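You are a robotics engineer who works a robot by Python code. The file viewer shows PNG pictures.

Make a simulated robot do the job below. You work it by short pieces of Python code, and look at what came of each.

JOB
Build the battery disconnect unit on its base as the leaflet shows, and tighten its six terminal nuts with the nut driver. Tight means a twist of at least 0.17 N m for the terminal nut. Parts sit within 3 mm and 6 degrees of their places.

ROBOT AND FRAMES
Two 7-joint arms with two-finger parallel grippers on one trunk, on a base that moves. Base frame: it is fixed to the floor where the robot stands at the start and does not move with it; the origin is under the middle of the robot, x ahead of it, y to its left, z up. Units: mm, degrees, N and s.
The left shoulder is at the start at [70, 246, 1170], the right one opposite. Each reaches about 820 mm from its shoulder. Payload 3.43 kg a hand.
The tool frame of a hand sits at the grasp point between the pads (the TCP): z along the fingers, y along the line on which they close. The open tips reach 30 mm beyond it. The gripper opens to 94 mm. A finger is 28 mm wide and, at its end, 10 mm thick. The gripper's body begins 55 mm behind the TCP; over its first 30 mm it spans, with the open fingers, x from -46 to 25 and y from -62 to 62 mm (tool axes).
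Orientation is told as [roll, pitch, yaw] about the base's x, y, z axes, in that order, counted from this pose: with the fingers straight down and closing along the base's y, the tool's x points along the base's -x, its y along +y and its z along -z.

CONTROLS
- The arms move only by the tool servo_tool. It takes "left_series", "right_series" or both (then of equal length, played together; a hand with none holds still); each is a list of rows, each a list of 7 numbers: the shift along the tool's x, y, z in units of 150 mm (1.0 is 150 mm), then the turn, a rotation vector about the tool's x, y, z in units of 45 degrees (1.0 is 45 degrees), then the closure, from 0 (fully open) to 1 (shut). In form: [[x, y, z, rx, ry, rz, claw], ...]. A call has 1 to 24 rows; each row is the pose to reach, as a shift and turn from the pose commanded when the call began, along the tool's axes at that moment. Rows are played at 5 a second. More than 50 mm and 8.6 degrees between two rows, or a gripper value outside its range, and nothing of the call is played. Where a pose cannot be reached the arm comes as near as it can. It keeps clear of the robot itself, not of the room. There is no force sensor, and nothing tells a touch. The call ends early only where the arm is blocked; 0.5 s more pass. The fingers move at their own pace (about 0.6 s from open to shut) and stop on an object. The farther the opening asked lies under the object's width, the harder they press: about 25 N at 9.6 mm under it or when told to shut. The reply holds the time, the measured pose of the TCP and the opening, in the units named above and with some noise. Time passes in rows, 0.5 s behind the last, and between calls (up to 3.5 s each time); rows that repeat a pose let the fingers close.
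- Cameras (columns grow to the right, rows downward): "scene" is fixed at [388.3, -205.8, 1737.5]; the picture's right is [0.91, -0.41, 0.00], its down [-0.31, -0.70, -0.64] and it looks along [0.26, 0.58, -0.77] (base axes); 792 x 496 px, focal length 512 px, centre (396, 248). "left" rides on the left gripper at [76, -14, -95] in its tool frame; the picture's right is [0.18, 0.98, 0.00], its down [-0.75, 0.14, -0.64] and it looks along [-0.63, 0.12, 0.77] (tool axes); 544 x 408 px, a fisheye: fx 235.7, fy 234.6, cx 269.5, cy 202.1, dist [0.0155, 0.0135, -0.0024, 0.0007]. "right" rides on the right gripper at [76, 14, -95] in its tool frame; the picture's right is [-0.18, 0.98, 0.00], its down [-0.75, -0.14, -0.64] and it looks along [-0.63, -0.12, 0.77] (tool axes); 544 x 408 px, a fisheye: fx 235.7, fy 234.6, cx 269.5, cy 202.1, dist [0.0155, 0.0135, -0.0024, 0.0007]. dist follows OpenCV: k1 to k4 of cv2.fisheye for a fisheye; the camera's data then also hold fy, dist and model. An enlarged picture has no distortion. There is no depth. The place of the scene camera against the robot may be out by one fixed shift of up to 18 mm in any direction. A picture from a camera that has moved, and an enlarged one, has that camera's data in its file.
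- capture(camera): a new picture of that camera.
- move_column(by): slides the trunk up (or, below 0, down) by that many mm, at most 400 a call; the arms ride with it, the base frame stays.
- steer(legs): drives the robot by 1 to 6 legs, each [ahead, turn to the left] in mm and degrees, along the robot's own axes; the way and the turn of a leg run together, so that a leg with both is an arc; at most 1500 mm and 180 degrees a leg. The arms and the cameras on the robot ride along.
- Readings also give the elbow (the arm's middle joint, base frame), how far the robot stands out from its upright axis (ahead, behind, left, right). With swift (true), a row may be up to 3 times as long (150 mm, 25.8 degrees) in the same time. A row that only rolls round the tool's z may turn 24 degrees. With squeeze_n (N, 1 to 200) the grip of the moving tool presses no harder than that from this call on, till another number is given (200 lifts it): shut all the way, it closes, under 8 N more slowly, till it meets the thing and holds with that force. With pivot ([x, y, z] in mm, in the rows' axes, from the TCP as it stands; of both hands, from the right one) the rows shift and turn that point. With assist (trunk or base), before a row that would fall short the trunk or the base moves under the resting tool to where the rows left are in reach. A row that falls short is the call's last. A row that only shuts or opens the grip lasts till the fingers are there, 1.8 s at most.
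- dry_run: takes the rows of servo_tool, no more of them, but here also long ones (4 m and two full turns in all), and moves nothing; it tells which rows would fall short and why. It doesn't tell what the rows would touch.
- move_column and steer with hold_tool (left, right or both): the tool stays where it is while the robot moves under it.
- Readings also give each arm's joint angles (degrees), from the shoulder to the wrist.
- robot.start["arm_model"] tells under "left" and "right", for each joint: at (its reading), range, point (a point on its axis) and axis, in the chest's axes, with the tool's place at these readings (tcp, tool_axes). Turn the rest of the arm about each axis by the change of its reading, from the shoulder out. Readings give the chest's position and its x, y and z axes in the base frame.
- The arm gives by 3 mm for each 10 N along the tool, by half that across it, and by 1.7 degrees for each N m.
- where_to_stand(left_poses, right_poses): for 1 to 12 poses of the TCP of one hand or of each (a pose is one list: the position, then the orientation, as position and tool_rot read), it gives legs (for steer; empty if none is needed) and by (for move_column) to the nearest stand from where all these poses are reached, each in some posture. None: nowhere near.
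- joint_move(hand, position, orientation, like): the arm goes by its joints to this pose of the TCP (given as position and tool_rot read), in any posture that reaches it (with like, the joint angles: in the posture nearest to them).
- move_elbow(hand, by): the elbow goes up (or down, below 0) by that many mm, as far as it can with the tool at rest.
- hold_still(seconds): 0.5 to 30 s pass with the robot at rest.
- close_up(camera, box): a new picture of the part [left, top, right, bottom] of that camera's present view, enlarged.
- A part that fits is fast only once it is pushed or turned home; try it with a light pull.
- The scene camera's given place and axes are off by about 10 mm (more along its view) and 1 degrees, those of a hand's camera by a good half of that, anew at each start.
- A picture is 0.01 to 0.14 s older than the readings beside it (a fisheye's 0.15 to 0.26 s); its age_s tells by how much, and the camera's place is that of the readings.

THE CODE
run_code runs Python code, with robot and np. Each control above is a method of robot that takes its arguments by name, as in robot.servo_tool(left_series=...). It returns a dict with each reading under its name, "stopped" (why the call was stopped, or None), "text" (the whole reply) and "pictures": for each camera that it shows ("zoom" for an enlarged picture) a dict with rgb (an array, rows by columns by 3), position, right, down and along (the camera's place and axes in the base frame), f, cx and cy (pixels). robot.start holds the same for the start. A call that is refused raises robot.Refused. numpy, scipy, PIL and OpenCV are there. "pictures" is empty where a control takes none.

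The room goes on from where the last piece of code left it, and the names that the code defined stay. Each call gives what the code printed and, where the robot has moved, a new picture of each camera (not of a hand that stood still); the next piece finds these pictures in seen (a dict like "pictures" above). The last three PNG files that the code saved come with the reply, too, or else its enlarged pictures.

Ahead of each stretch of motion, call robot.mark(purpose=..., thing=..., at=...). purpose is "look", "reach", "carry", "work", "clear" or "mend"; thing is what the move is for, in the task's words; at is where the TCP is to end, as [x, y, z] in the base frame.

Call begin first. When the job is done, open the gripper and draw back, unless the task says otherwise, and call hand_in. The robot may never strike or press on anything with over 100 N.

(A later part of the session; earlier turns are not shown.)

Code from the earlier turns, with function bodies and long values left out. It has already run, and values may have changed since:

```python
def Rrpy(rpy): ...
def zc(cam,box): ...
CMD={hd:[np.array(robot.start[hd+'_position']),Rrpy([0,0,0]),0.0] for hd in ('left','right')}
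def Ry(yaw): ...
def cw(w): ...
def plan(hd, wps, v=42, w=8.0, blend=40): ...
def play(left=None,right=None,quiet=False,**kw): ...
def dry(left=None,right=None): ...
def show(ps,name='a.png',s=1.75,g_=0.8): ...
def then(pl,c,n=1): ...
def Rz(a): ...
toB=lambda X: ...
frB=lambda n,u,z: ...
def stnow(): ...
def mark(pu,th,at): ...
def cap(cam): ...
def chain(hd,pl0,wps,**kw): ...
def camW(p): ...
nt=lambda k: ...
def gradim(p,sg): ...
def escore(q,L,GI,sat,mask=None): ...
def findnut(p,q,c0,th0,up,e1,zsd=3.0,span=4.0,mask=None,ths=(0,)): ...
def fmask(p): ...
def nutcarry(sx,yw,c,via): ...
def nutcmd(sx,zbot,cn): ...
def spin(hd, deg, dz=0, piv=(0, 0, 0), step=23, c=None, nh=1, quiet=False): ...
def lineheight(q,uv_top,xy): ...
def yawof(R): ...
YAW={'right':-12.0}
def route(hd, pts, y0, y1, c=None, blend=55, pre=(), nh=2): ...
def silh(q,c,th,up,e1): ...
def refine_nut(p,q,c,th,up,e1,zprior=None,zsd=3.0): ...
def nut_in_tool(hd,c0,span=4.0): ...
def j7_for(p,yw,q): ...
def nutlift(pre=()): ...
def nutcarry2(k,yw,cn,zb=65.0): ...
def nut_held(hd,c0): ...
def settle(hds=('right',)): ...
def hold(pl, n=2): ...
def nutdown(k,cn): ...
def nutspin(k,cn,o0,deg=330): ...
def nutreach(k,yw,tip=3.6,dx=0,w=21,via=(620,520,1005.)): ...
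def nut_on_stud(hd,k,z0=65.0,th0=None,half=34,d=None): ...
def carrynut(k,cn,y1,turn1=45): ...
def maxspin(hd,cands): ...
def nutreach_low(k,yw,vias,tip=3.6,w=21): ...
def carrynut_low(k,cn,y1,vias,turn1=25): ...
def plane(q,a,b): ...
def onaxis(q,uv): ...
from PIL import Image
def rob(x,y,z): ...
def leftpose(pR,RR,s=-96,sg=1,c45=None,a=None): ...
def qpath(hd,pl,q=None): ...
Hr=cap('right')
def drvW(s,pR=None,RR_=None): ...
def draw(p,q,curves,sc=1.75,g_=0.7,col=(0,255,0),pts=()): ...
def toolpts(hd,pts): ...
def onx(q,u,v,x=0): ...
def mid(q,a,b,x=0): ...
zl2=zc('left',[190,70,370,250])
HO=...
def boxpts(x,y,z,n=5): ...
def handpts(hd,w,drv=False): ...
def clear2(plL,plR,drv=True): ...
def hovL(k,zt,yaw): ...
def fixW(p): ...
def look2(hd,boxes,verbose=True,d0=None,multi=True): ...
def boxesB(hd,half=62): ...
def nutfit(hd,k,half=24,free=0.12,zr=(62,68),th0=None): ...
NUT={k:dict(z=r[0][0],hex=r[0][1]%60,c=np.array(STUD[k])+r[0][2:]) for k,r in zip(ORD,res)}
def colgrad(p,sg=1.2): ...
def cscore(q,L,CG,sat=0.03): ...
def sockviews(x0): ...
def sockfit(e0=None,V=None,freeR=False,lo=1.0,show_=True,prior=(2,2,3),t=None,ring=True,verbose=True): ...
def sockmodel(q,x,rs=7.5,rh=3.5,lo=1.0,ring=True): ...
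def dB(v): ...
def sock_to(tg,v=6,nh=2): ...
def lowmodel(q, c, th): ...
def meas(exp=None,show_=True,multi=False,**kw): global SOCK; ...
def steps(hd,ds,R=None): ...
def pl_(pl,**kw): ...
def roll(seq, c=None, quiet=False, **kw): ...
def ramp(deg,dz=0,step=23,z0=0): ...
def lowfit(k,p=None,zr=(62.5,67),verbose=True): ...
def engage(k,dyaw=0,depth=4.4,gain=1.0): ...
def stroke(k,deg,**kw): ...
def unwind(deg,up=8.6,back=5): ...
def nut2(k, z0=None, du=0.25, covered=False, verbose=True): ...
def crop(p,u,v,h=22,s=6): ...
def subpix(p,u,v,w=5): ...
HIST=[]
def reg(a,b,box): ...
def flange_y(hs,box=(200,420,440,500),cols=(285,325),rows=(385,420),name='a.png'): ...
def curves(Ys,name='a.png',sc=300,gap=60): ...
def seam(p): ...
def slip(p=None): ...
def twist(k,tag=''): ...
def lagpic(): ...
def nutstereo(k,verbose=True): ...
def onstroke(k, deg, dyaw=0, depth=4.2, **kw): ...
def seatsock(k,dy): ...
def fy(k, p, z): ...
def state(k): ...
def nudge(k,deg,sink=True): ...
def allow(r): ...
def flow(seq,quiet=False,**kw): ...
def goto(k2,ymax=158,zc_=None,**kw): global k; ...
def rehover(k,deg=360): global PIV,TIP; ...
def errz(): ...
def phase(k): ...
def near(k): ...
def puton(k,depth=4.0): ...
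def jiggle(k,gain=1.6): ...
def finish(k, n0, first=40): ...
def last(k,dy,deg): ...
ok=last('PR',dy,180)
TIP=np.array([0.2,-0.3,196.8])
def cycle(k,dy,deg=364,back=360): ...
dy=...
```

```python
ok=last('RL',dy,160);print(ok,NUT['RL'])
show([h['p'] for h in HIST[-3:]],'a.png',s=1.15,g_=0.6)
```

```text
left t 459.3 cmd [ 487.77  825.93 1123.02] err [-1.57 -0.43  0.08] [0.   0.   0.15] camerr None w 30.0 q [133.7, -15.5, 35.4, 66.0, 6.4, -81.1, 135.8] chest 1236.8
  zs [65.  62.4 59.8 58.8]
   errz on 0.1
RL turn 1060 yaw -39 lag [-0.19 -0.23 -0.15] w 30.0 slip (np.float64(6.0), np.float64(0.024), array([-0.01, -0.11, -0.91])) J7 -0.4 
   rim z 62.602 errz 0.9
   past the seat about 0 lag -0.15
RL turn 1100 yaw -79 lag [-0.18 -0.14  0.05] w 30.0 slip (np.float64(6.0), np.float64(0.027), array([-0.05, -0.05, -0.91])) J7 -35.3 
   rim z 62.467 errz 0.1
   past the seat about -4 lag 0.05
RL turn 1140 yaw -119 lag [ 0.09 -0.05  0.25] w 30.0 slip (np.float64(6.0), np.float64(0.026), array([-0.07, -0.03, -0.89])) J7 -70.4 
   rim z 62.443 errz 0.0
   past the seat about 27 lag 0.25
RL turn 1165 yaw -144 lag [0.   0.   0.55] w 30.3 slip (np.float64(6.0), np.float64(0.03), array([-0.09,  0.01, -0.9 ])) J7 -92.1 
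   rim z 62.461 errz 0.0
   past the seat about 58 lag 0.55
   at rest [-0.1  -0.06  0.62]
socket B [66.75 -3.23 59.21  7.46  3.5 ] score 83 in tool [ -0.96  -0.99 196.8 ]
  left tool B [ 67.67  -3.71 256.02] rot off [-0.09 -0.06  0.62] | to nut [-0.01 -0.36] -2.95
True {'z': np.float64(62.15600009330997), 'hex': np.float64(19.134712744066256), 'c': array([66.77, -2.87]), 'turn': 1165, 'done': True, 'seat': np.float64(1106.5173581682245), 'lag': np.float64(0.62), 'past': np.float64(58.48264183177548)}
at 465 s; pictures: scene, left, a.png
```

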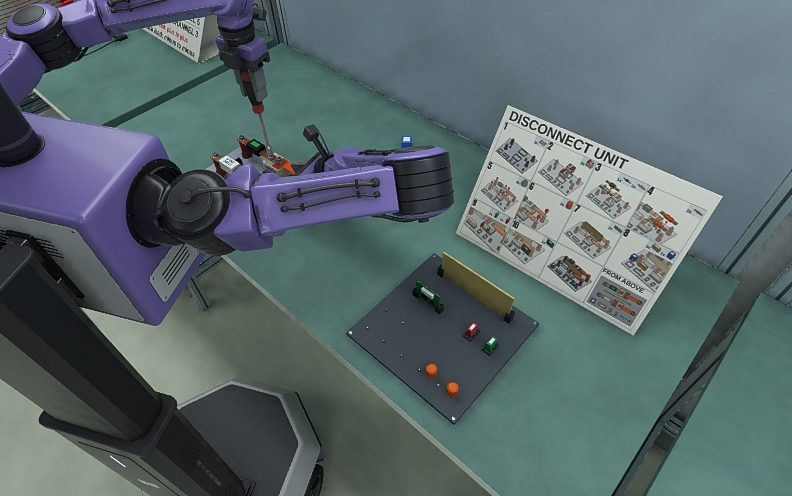

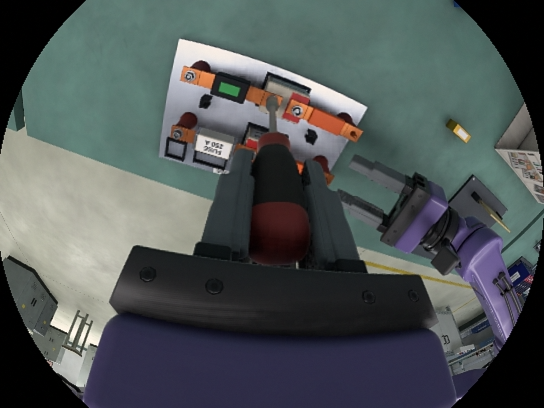

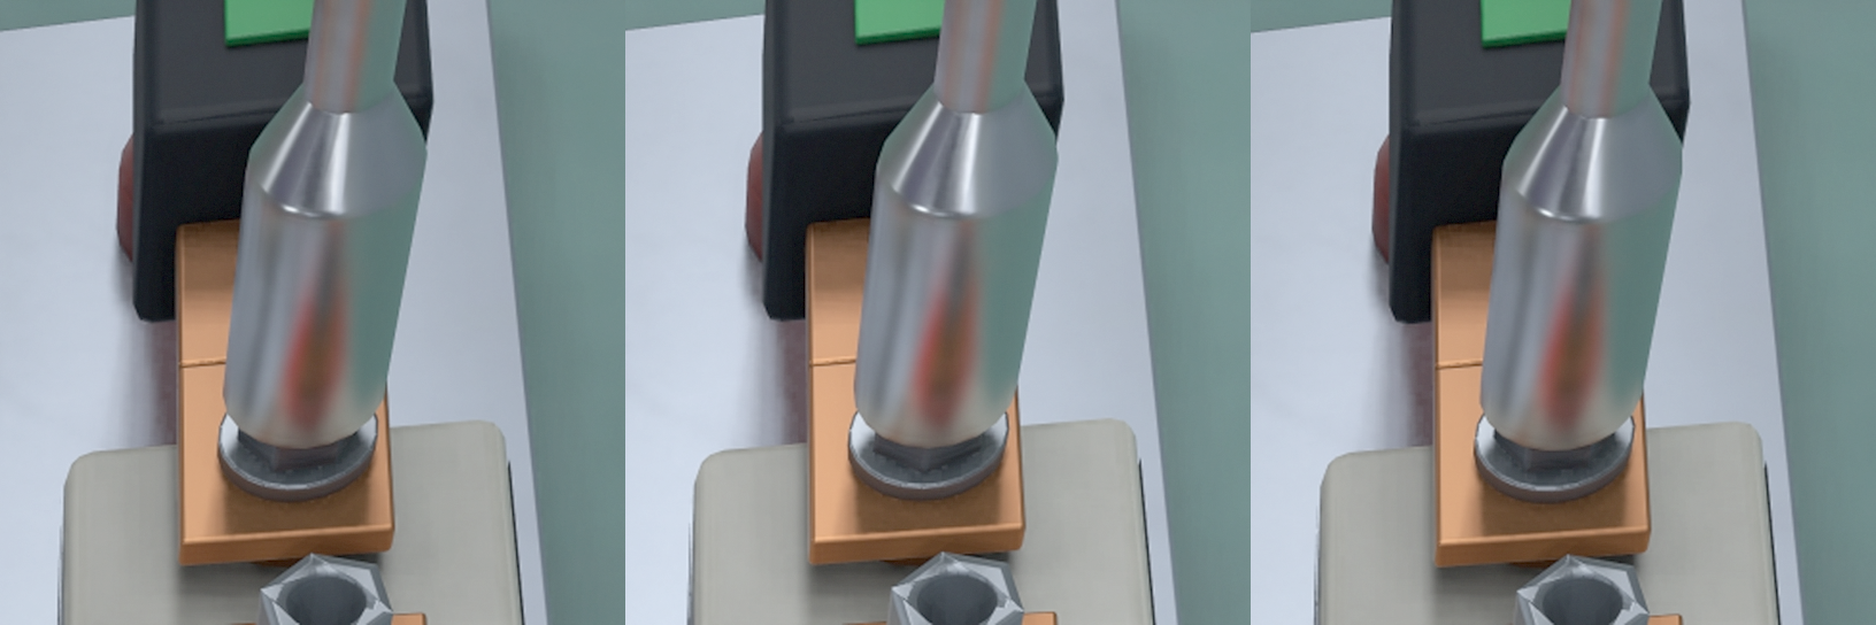

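```python
x,im,sc=nutstereo('RR')
if min(sc)>70: NUT['RR'].update(c=x[:2].copy(),z=x[2],hex=x[3]%60)
TIP=np.array([-0.9,-1.0,196.8]);PIV=TIP*[1,1,0]
r=goto('RR',150);meas(show_=False);x,im=nut2('RR');dy=phase('RR');print(dy,NUT['RR'])
for i in range(3):
    dy=cycle('RR',dy,305,300)
print(dy,YAW['left'],NUT['RR'])
show([h['p'] for h in HIST[-3:]],'a.png',s=1.15,g_=0.6)
```

```text
RR [ 66.62 -37.4   65.76  40.67] scores [92. 87.] was [ 67.08 -37.38  65.44  41.26]
to RR yaw 142.3 slip 6.0 rows 17
left t 469.4 cmd [ 503.82  795.04 1132.9 ] err [-1.22  0.36  0.5 ] [ 0.16 -0.12 -0.08] camerr None w 30.3 q [132.2, -16.8, 41.1, 62.8, 3.3, -84.7, 163.6] chest 1236.8
[[360.0, 0.0]]
socket B [ 67.19 -36.99  69.71   7.46   3.5 ] score 72 in tool [ -1.05  -1.11 196.94]
  left tool B [ 66.53 -38.23 266.65] rot off [-0.05 -0.04  0.02] | to nut [0.58 0.42] 3.96
RR place [ 66.57 -37.39] (was [ 66.62 -37.4 ] ) hex 54.2 nut-yaw 58.5 score 53
1.4210854715202004e-14 {'z': np.float64(65.75612408982786), 'hex': np.float64(40.66667087561436), 'c': array([ 66.62, -37.4 ]), 'turn': 0}
left t 471.1 cmd [ 503.49  794.41 1124.94] err [-1.99 -1.51  5.96] [ 0.24 -0.18 -0.08] camerr None w 29.8 q [132.0, -17.1, 40.9, 63.0, 3.2, -84.0, 163.4] chest 1237.1
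  zs [68.  65.4 62.8 61.8]
RR turn 294 yaw -163 lag [ 0.22 -0.35  0.32] w 29.8 slip (np.float64(6.0), np.float64(0.03), array([-0.01, -0.16, -0.96])) J7 -102.5 errz on 6.0 end 5.1
left t 478.7 cmd [ 503.49  794.41 1132.3 ] err [-2.09  0.79 -1.  ] [ 0.08 -0.06 -0.08] camerr None w 29.8 q [131.8, -16.5, 41.8, 63.0, 2.4, -84.8, 164.2] chest 1237.4
socket B [ 66.21 -38.47  68.17   7.46   3.5 ] score 72 in tool [ -0.46  -0.68 197.35]
  left tool B [ 65.91 -38.97 265.52] rot off [-0.06  0.03 -0.04] | to nut [-0.41 -1.07] 3.23
RR place [ 66.57 -37.4 ] (was [ 66.62 -37.4 ] ) hex 54.2 nut-yaw 58.5 score 55
  hex against count 7.5 slip 6.0 left to seat 914
left t 480.3 cmd [ 503.35  795.54 1125.08] err [-0.95 -0.14  4.02] [ 0.17 -0.1   0.32] camerr None w 29.8 q [131.8, -17.1, 40.7, 62.9, 3.2, -84.0, 171.9] chest 1237.8
  zs [67.2 64.6 62.  61. ]
RR turn 595 yaw -154 lag [-0.18 -0.31  0.22] w 29.8 slip (np.float64(6.0), np.float64(0.035), array([-0.02, -0.08, -0.96])) J7 -93.5 errz on 4.0 end 0.8
left t 487.9 cmd [ 503.35  795.54 1132.43] err [-0.95 -1.34 -0.13] [ 0.04 -0.14 -0.28] camerr None w 29.8 q [132.4, -17.0, 40.7, 63.0, 3.8, -84.3, 171.5] chest 1237.8
socket B [ 66.71 -37.86  68.4    7.46   3.5 ] score 77 in tool [ -0.62  -0.93 197.31]
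  left tool B [ 65.94 -38.55 265.71] rot off [-0.1  -0.1  -0.19] | to nut [ 0.12 -0.46] 4.28
RR place [ 66.45 -37.32] (was [ 66.59 -37.4 ] ) hex 48.7 nut-yaw 44.6 score 59
  hex against count -1.5 slip 6.0 left to seat 618
left t 489.5 cmd [ 502.96  795.9  1124.15] err [-0.76 -0.9   0.65] [-0.05 -0.09  0.02] camerr None w 29.8 q [131.9, -17.3, 40.2, 63.3, 3.4, -83.1, 171.4] chest 1237.8
  zs [66.3 63.7 61.1 60.1]
RR turn 896 yaw -154 lag [-0.14 -0.18  0.42] w 29.8 slip (np.float64(6.0), np.float64(0.033), array([-0.04,  0.02, -0.96])) J7 -94.4 errz on 0.7 end 0.9
left t 497.1 cmd [ 502.96  795.9  1131.5 ] err [-0.86 -1.   -0.6 ] [ 0.04 -0.14 -0.18] camerr None w 29.8 q [132.1, -16.6, 41.2, 63.1, 3.0, -84.4, 172.1] chest 1236.8
socket B [ 66.31 -36.71  67.51   7.46   3.5 ] score 74 in tool [ -0.96  -1.15 197.28]
  left tool B [ 65.63 -38.07 264.78] rot off [-0.02 -0.08 -0.07] | to nut [-0.21  0.65] 4.23
RR place [ 66.43 -37.3 ] (was [ 66.52 -37.36] ) hex 48.5 nut-yaw 44.2 score 58
  hex against count 0.2 slip 6.0 left to seat 316
-0.8807628398931371 150.8827972770161 {'z': np.float64(63.2775660002286), 'hex': np.float64(48.3857586198788), 'c': array([ 66.48, -37.33]), 'turn': 896}
at 498 s; pictures: scene, left, b.png, a.png
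```

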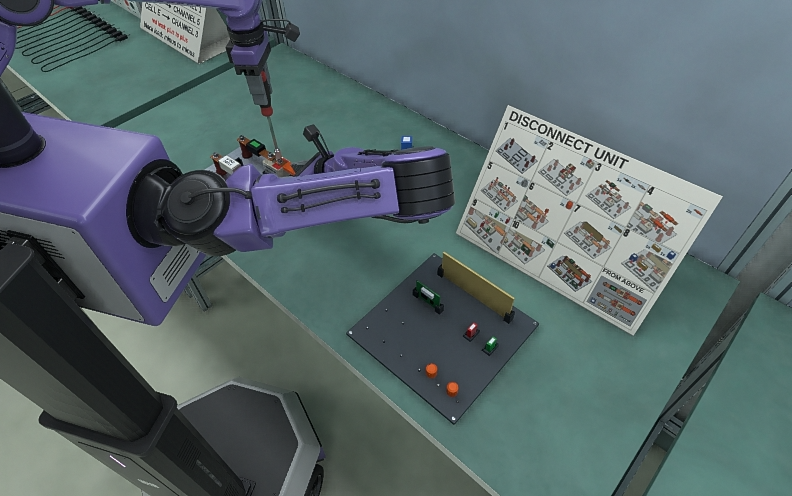

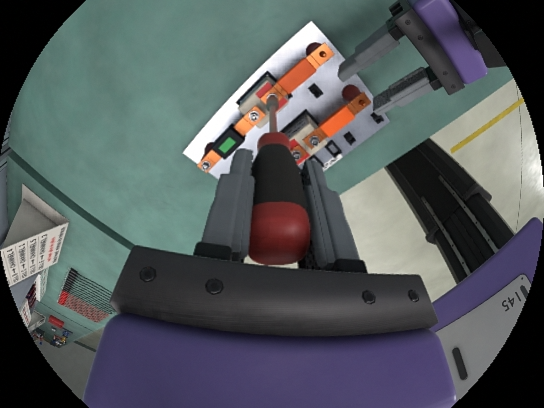

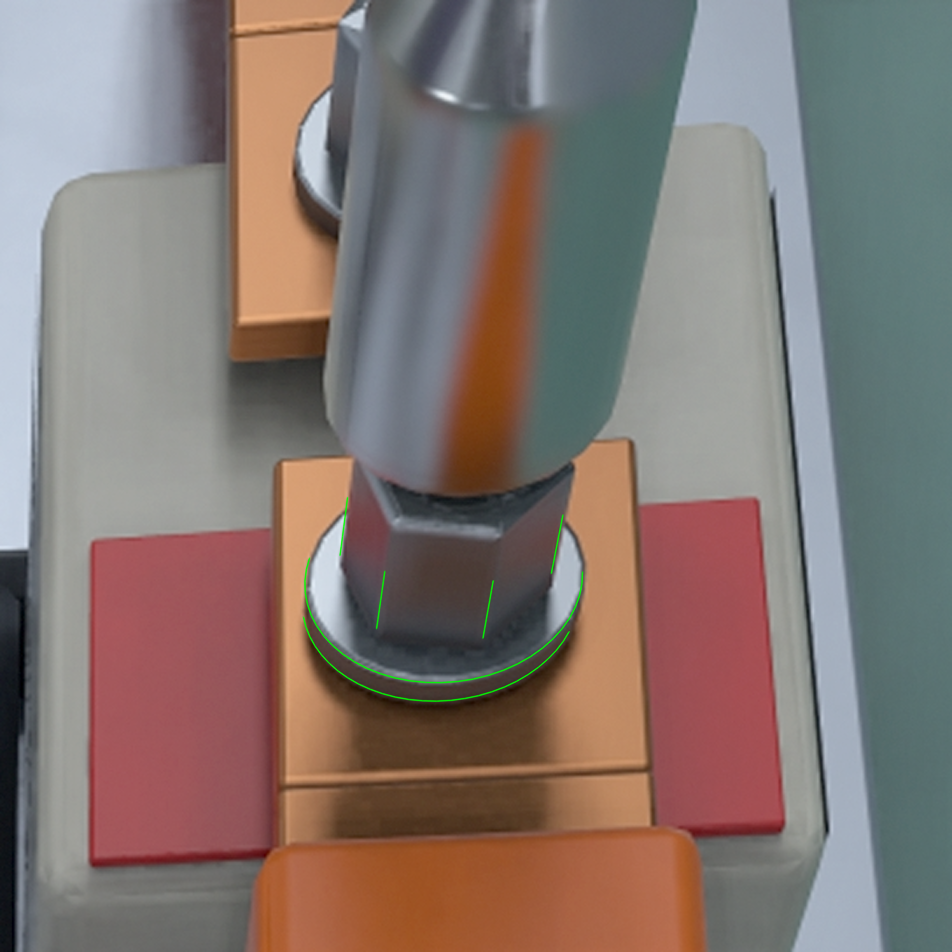

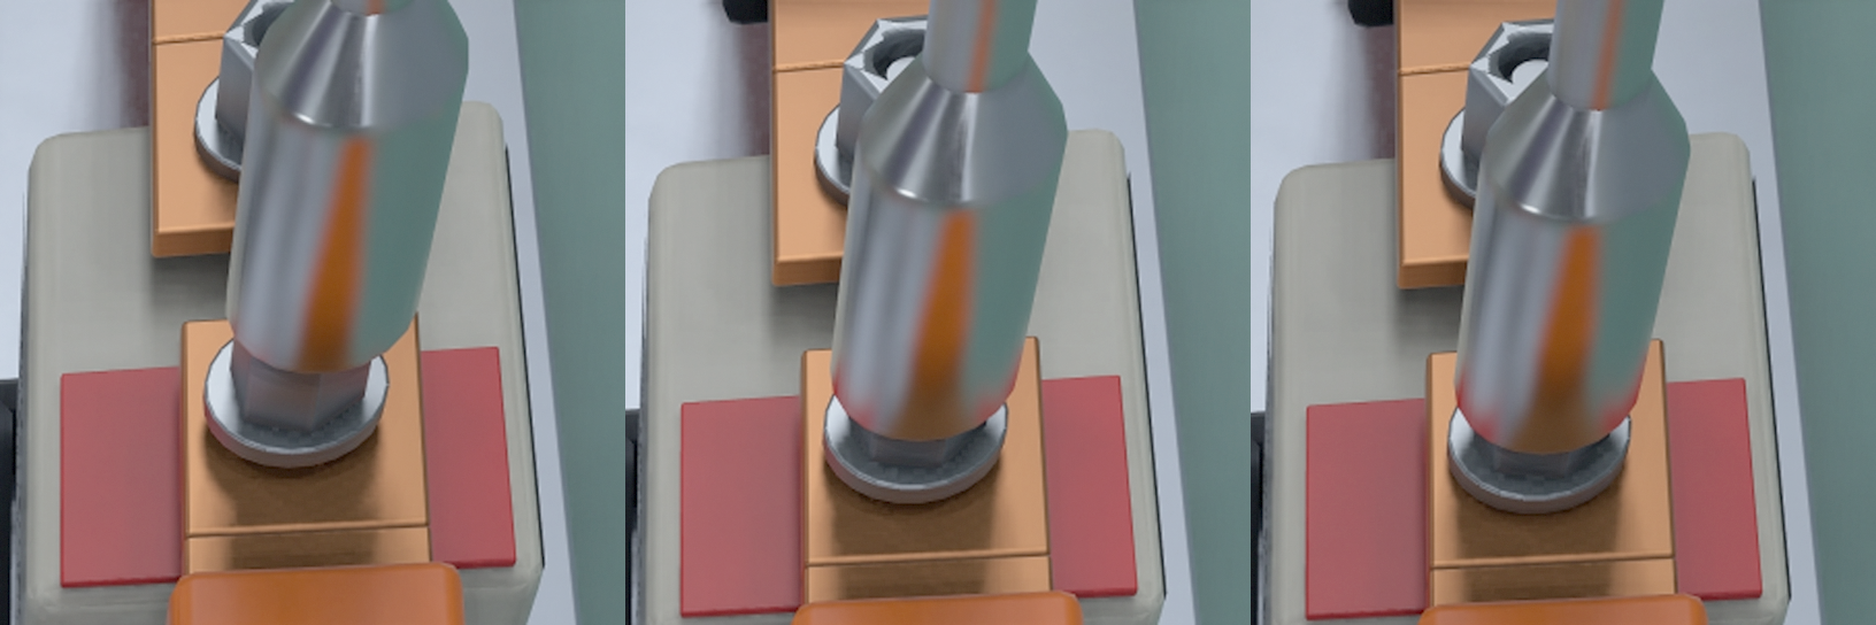

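```python
ok=last('RR',dy,195);print(ok,NUT['RR'])
show([h['p'] for h in HIST[-3:]],'a.png',s=1.15,g_=0.6)
```

```text
left t 498.7 cmd [ 503.39  795.42 1123.27] err [-0.39  0.38  0.43] [0.  0.  0.1] camerr None w 29.8 q [131.4, -17.0, 40.9, 63.3, 2.5, -83.4, 171.4] chest 1236.7
  zs [65.5 62.9 60.3 59.3]
   errz on 0.4
RR turn 1088 yaw -45 lag [-0.35 -0.21  0.2 ] w 29.8 slip (np.float64(6.0), np.float64(0.028), array([-0.02,  0.05, -0.99])) J7 3.1 
   rim z 62.741 errz 1.5
   past the seat about 0 lag 0.2
RR turn 1128 yaw -85 lag [-0.28 -0.23  0.5 ] w 29.8 slip (np.float64(6.0), np.float64(0.032), array([-0.05,  0.08, -0.99])) J7 -32.1 
   rim z 62.668 errz 1.2
   past the seat about 14 lag 0.5
   at rest [-0.17  0.06  0.48]
RR turn 1137 yaw -94 lag [-0.3   0.02  0.5 ] w 29.8 slip (np.float64(6.0), np.float64(0.026), array([-0.07,  0.1 , -0.99])) J7 -40.4 
   rim z 62.72 errz 1.2
   past the seat about 42 lag 0.5
   at rest [-0.12  0.17  0.55]
socket B [ 66.63 -36.95  58.95   7.46   3.5 ] score 74 in tool [ -0.35  -1.14 197.31]
  left tool B [ 68.36 -36.81 256.26] rot off [-0.12  0.16  0.55] | to nut [0.15 0.38] -3.65
True {'z': np.float64(62.599788222450826), 'hex': np.float64(48.3857586198788), 'c': array([ 66.48, -37.33]), 'turn': 1137, 'done': True, 'seat': np.float64(1095.4683930252527), 'lag': np.float64(0.55), 'past': np.float64(41.53160697474732)}
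at 504 s; pictures: scene, left, a.png
```

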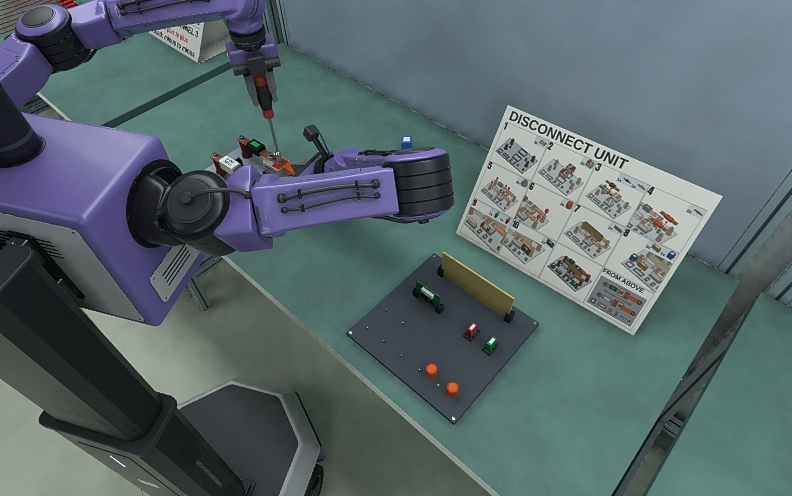

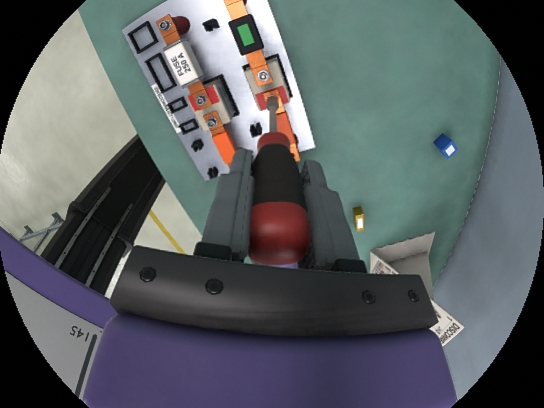

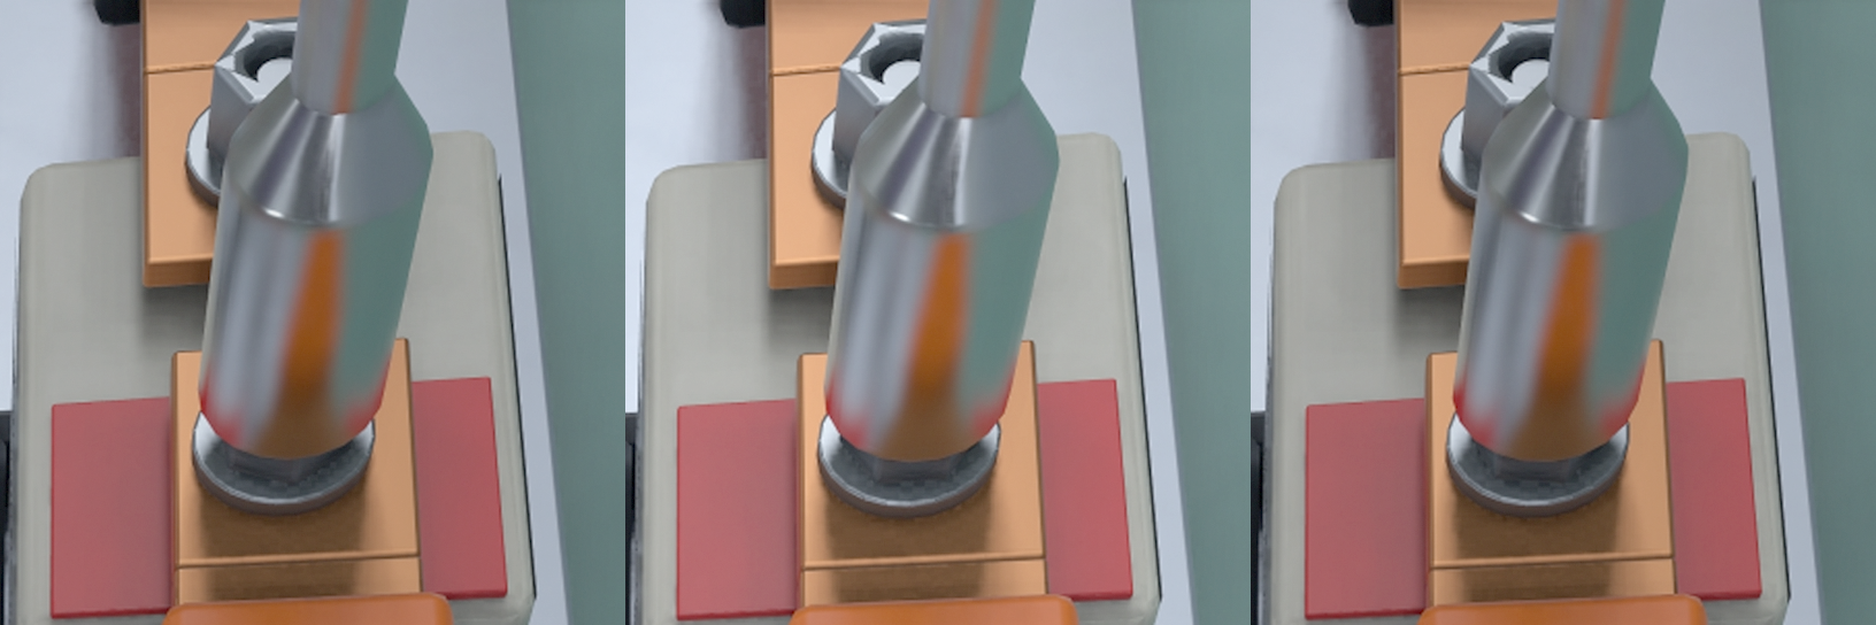

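```python
nudge('RR',20,False);settle(('left',));print(lagpic());meas(show_=False)
show([h['p'] for h in HIST[-3:]],'a.png',s=1.15,g_=0.6)
```

```text
RR turn 1157 yaw -114 lag [-0.27  0.12  0.7 ] w 29.9 slip (np.float64(6.0), np.float64(0.026), array([-0.09,  0.11, -0.99])) J7 -57.9 
   rim z 62.736 errz 1.8
[-0.28  0.08  0.68]
socket B [ 66.67 -37.35  59.47   7.46   3.5 ] score 78 in tool [ -0.84  -0.8  197.22]
  left tool B [ 68.11 -36.46 256.69] rot off [-0.28  0.08  0.68] | to nut [ 0.2  -0.02] -3.13
at 506 s; pictures: scene, left, a.png
```

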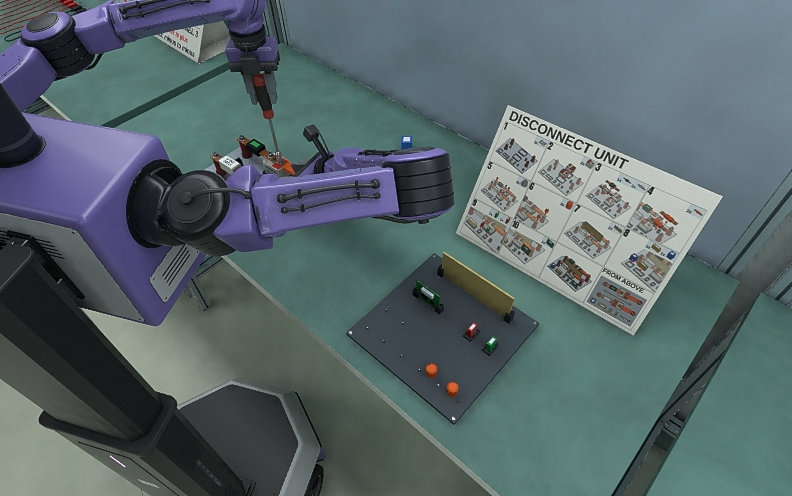

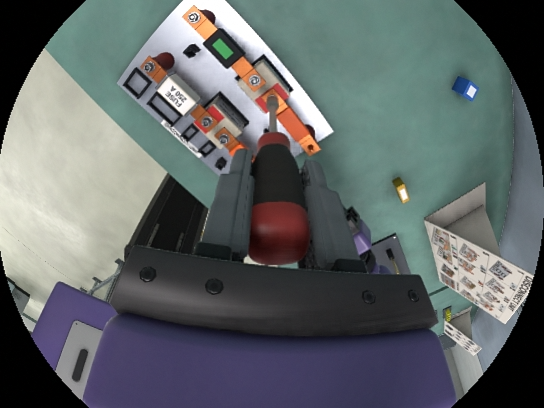

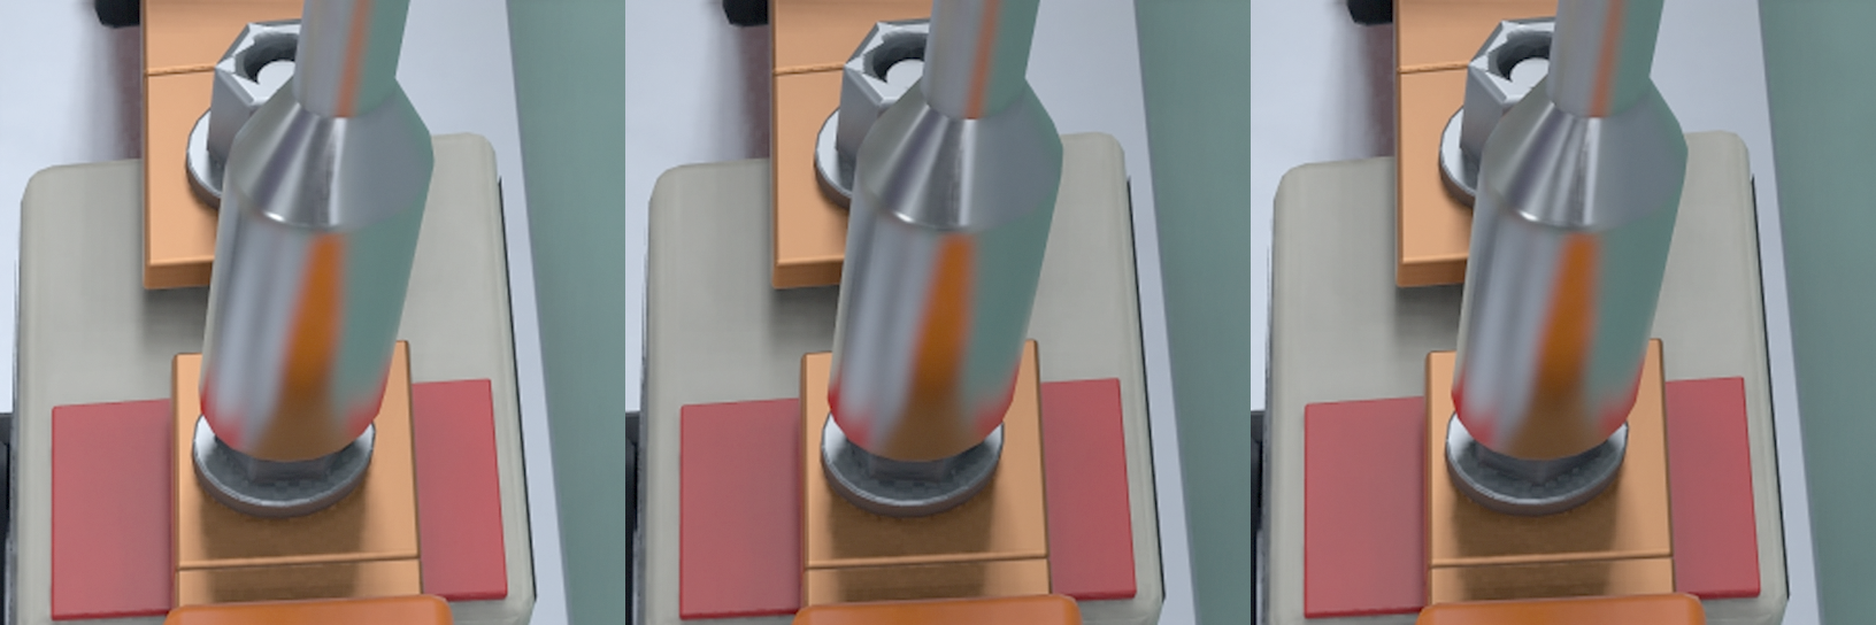

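```python
NUT['RR'].update(lag=0.68,past=55)
pLh,RLh=HO['L'][0].copy(),HO['L'][1]@Rz(6);pRh,RRh=HO['R'][0].copy(),HO['R'][1].copy()
p,R=CMD['left'][:2]
pre=[(p+[0,0,3],R@Rz(-2.5),1),(p+[0,0,9],R@Rz(-3),1)]
plL=hold(chain('left',pre,[(p+[-20,-2,22],Ry(YAW['left']+40),1,40),(pLh,RLh,1,40)],w=8.4,blend=15))
plR=hold(plan('right',[(frB(20,-215,235),Rrpy([0,54,-48]),None,20),(pRh-RRh[:,2]*75,RRh,cw(52),16)],blend=40))
print(len(plL),len(plR),clear2(plL,plR))
print([toB(p+R@TIP).round() for p,R,c in plL[::2]])
st=stnow();print(qpath('left',plL)[-1],qpath('right',plR)[-1])
dry(left=plL,right=plR)
```

```text
25 19 [ 68.  75.  76.  80.  90. 103. 114. 115. 107.  95.  82.  69.  56.  45.  37.  32.  31.  32.  34.  35.  36.  38.  39.  39.  39.]
[array([ 68., -37.,  62.]), array([ 67., -37.,  69.]), array([ 59., -34.,  74.]), array([ 50., -31.,  78.]), array([ 30., -47.,  80.]), array([ 14., -68.,  83.]), array([  4., -88.,  87.]), array([   1., -107.,   95.]), array([   4., -123.,  103.]), array([  12., -133.,  112.]), array([  23., -137.,  120.]), array([  31., -136.,  125.]), array([  31., -136.,  125.])]
(array([110.57,  40.47,  72.03, 112.44, -40.92, -45.91,  61.37]), np.float64(0.000200131301212065)) (array([156.87,  38.15,  21.65, 116.24,  14.05, -53.31, 110.58]), np.float64(5.844514426383984e-05))
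dry 25 every row is in reach
at 506 s; pictures: scene
```

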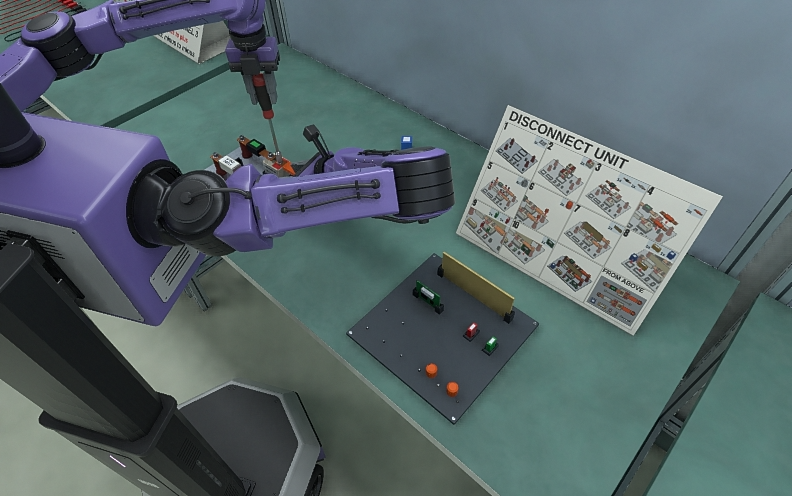

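```python
plL=hold(chain('left',pre,[(p+[-20,-2,22],Ry(YAW['left']+40),1,40),(pLh,RLh,1,40)],w=8.4,blend=15),1)
plR=hold(plan('right',[(frB(20,-225,240),Rrpy([0,54,-48]),None,18),(pRh-RRh[:,2]*80,RRh,cw(52),11)],blend=40))
print(len(plL),len(plR),clear2(plL,plR))
mark('carry','nut driver',pLh)
r=play(left=plL,right=plR)
zr=zc('right',[130,0,400,230]);zl=zc('left',[150,40,370,260])
axL=toolpts('left',[(-0.8*z/197,-0.9*z/197,z) for z in np.linspace(-33,197,20)])
ims=[draw(p_,camW(p_),[axL],pts=toolpts('left',[(0,0,z) for z in (-33,0,30,52,197)])) for p_ in (zl,zr)]
Image.fromarray(ims[0]).save('a.png');Image.fromarray(ims[1]).save('b.png')
```

```text
24 24 [ 68.  75.  79.  83.  92. 105. 117. 124. 125. 119. 111. 102.  91.  81.  71.  63.  56.  50.  45.  42.  41.  43.  43.  43.]
left t 510.8 cmd [ 405.18  782.37 1129.08] err [-0.28 -0.47 -0.38] [ 0.01  0.12 -0.08] camerr None w 30.0 q [111.0, 40.3, 71.8, 112.5, -40.6, -45.9, 61.2] chest 1236.5
right t 510.8 cmd [ 486.28  714.32 1168.89] err [-0.68 -1.12 -0.49] [0.12 0.03 0.03] camerr None w 51.5 q [162.8, 24.3, 11.1, 116.4, 37.0, -57.2, 94.3] chest 1236.5
at 511 s; pictures: scene, right, left, a.png, b.png
```

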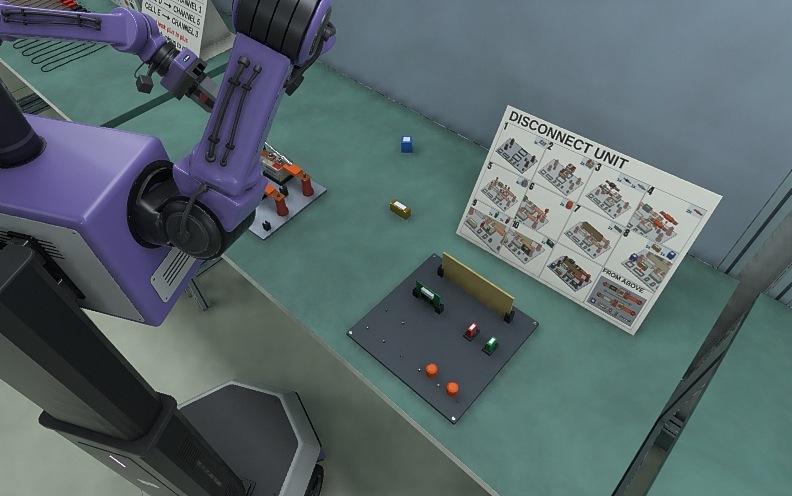

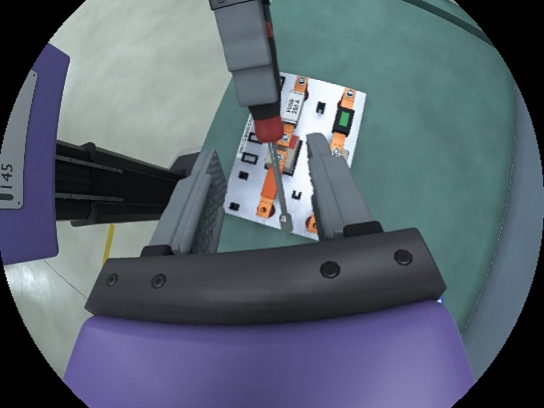

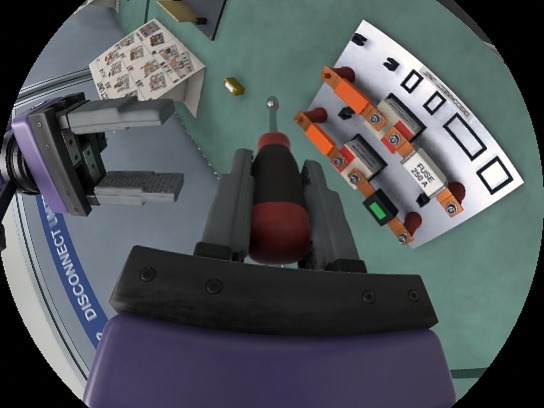

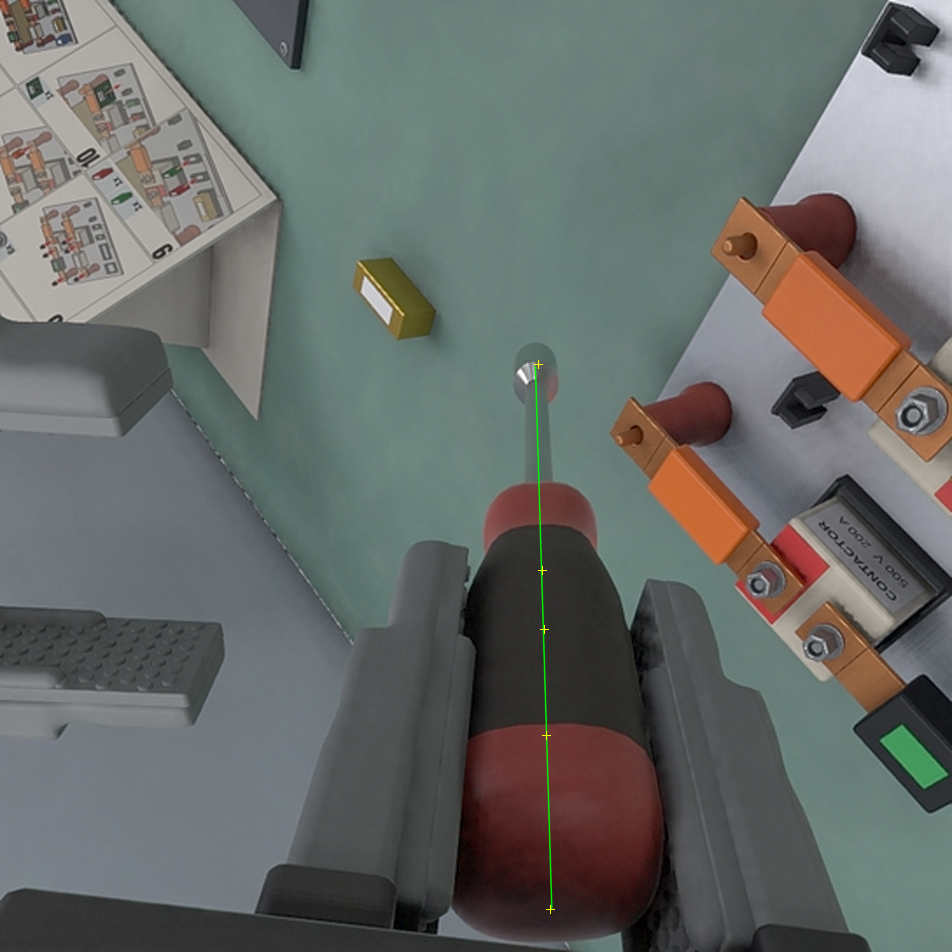

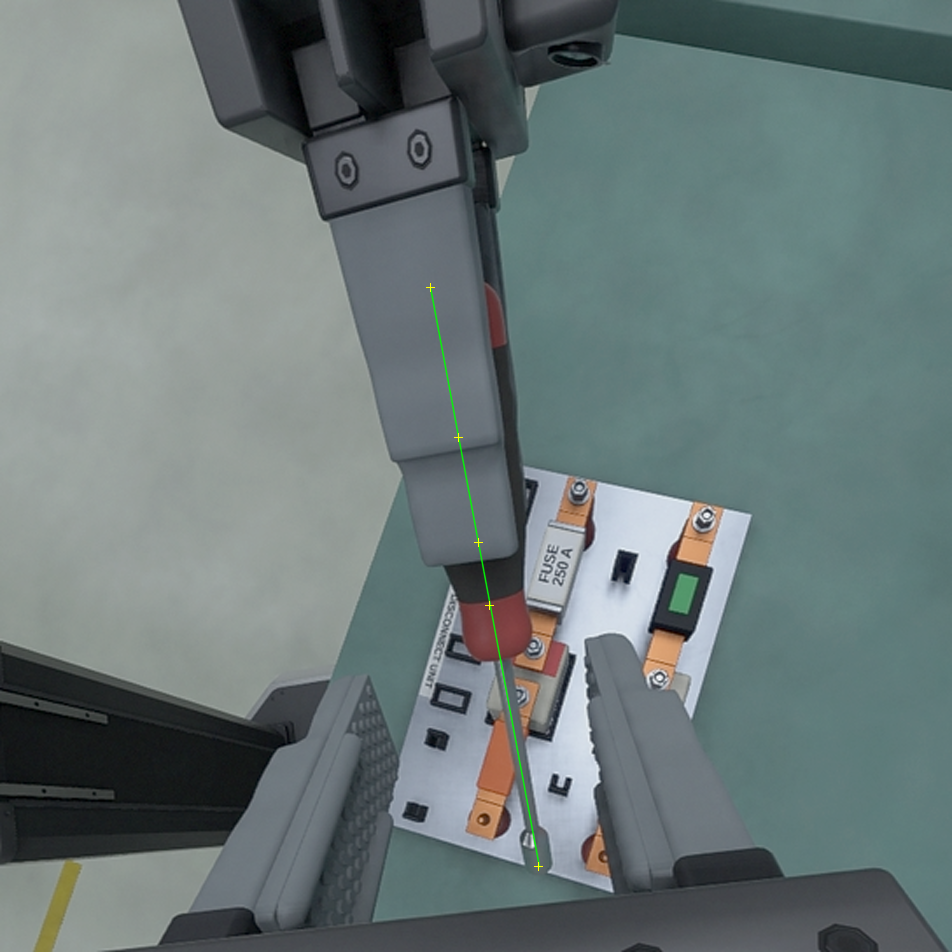

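```python
pg=pRh+RRh@np.array([-0.8,1.0,0])
pl=hold(plan('right',[(pg,RRh,cw(48),26)]),1);pl=then(pl,1.0,1)
mark('reach','nut driver',pg);r=play(right=pl)
zl=zc('left',[190,70,370,250]);Hr2=cap('right')
show([zl2,zl],'a.png');show([Hr,Hr2],'b.png')
```

```text
right t 513.0 cmd [ 445.89  749.51 1109.46] err [-0.59 -1.11  0.04] [-0.06 -0.08  0.2 ] camerr None w 27.1 q [151.3, 20.5, 18.7, 117.0, 37.9, -43.4, 86.5] chest 1236.5
at 513 s; pictures: scene, right, a.png, b.png
```

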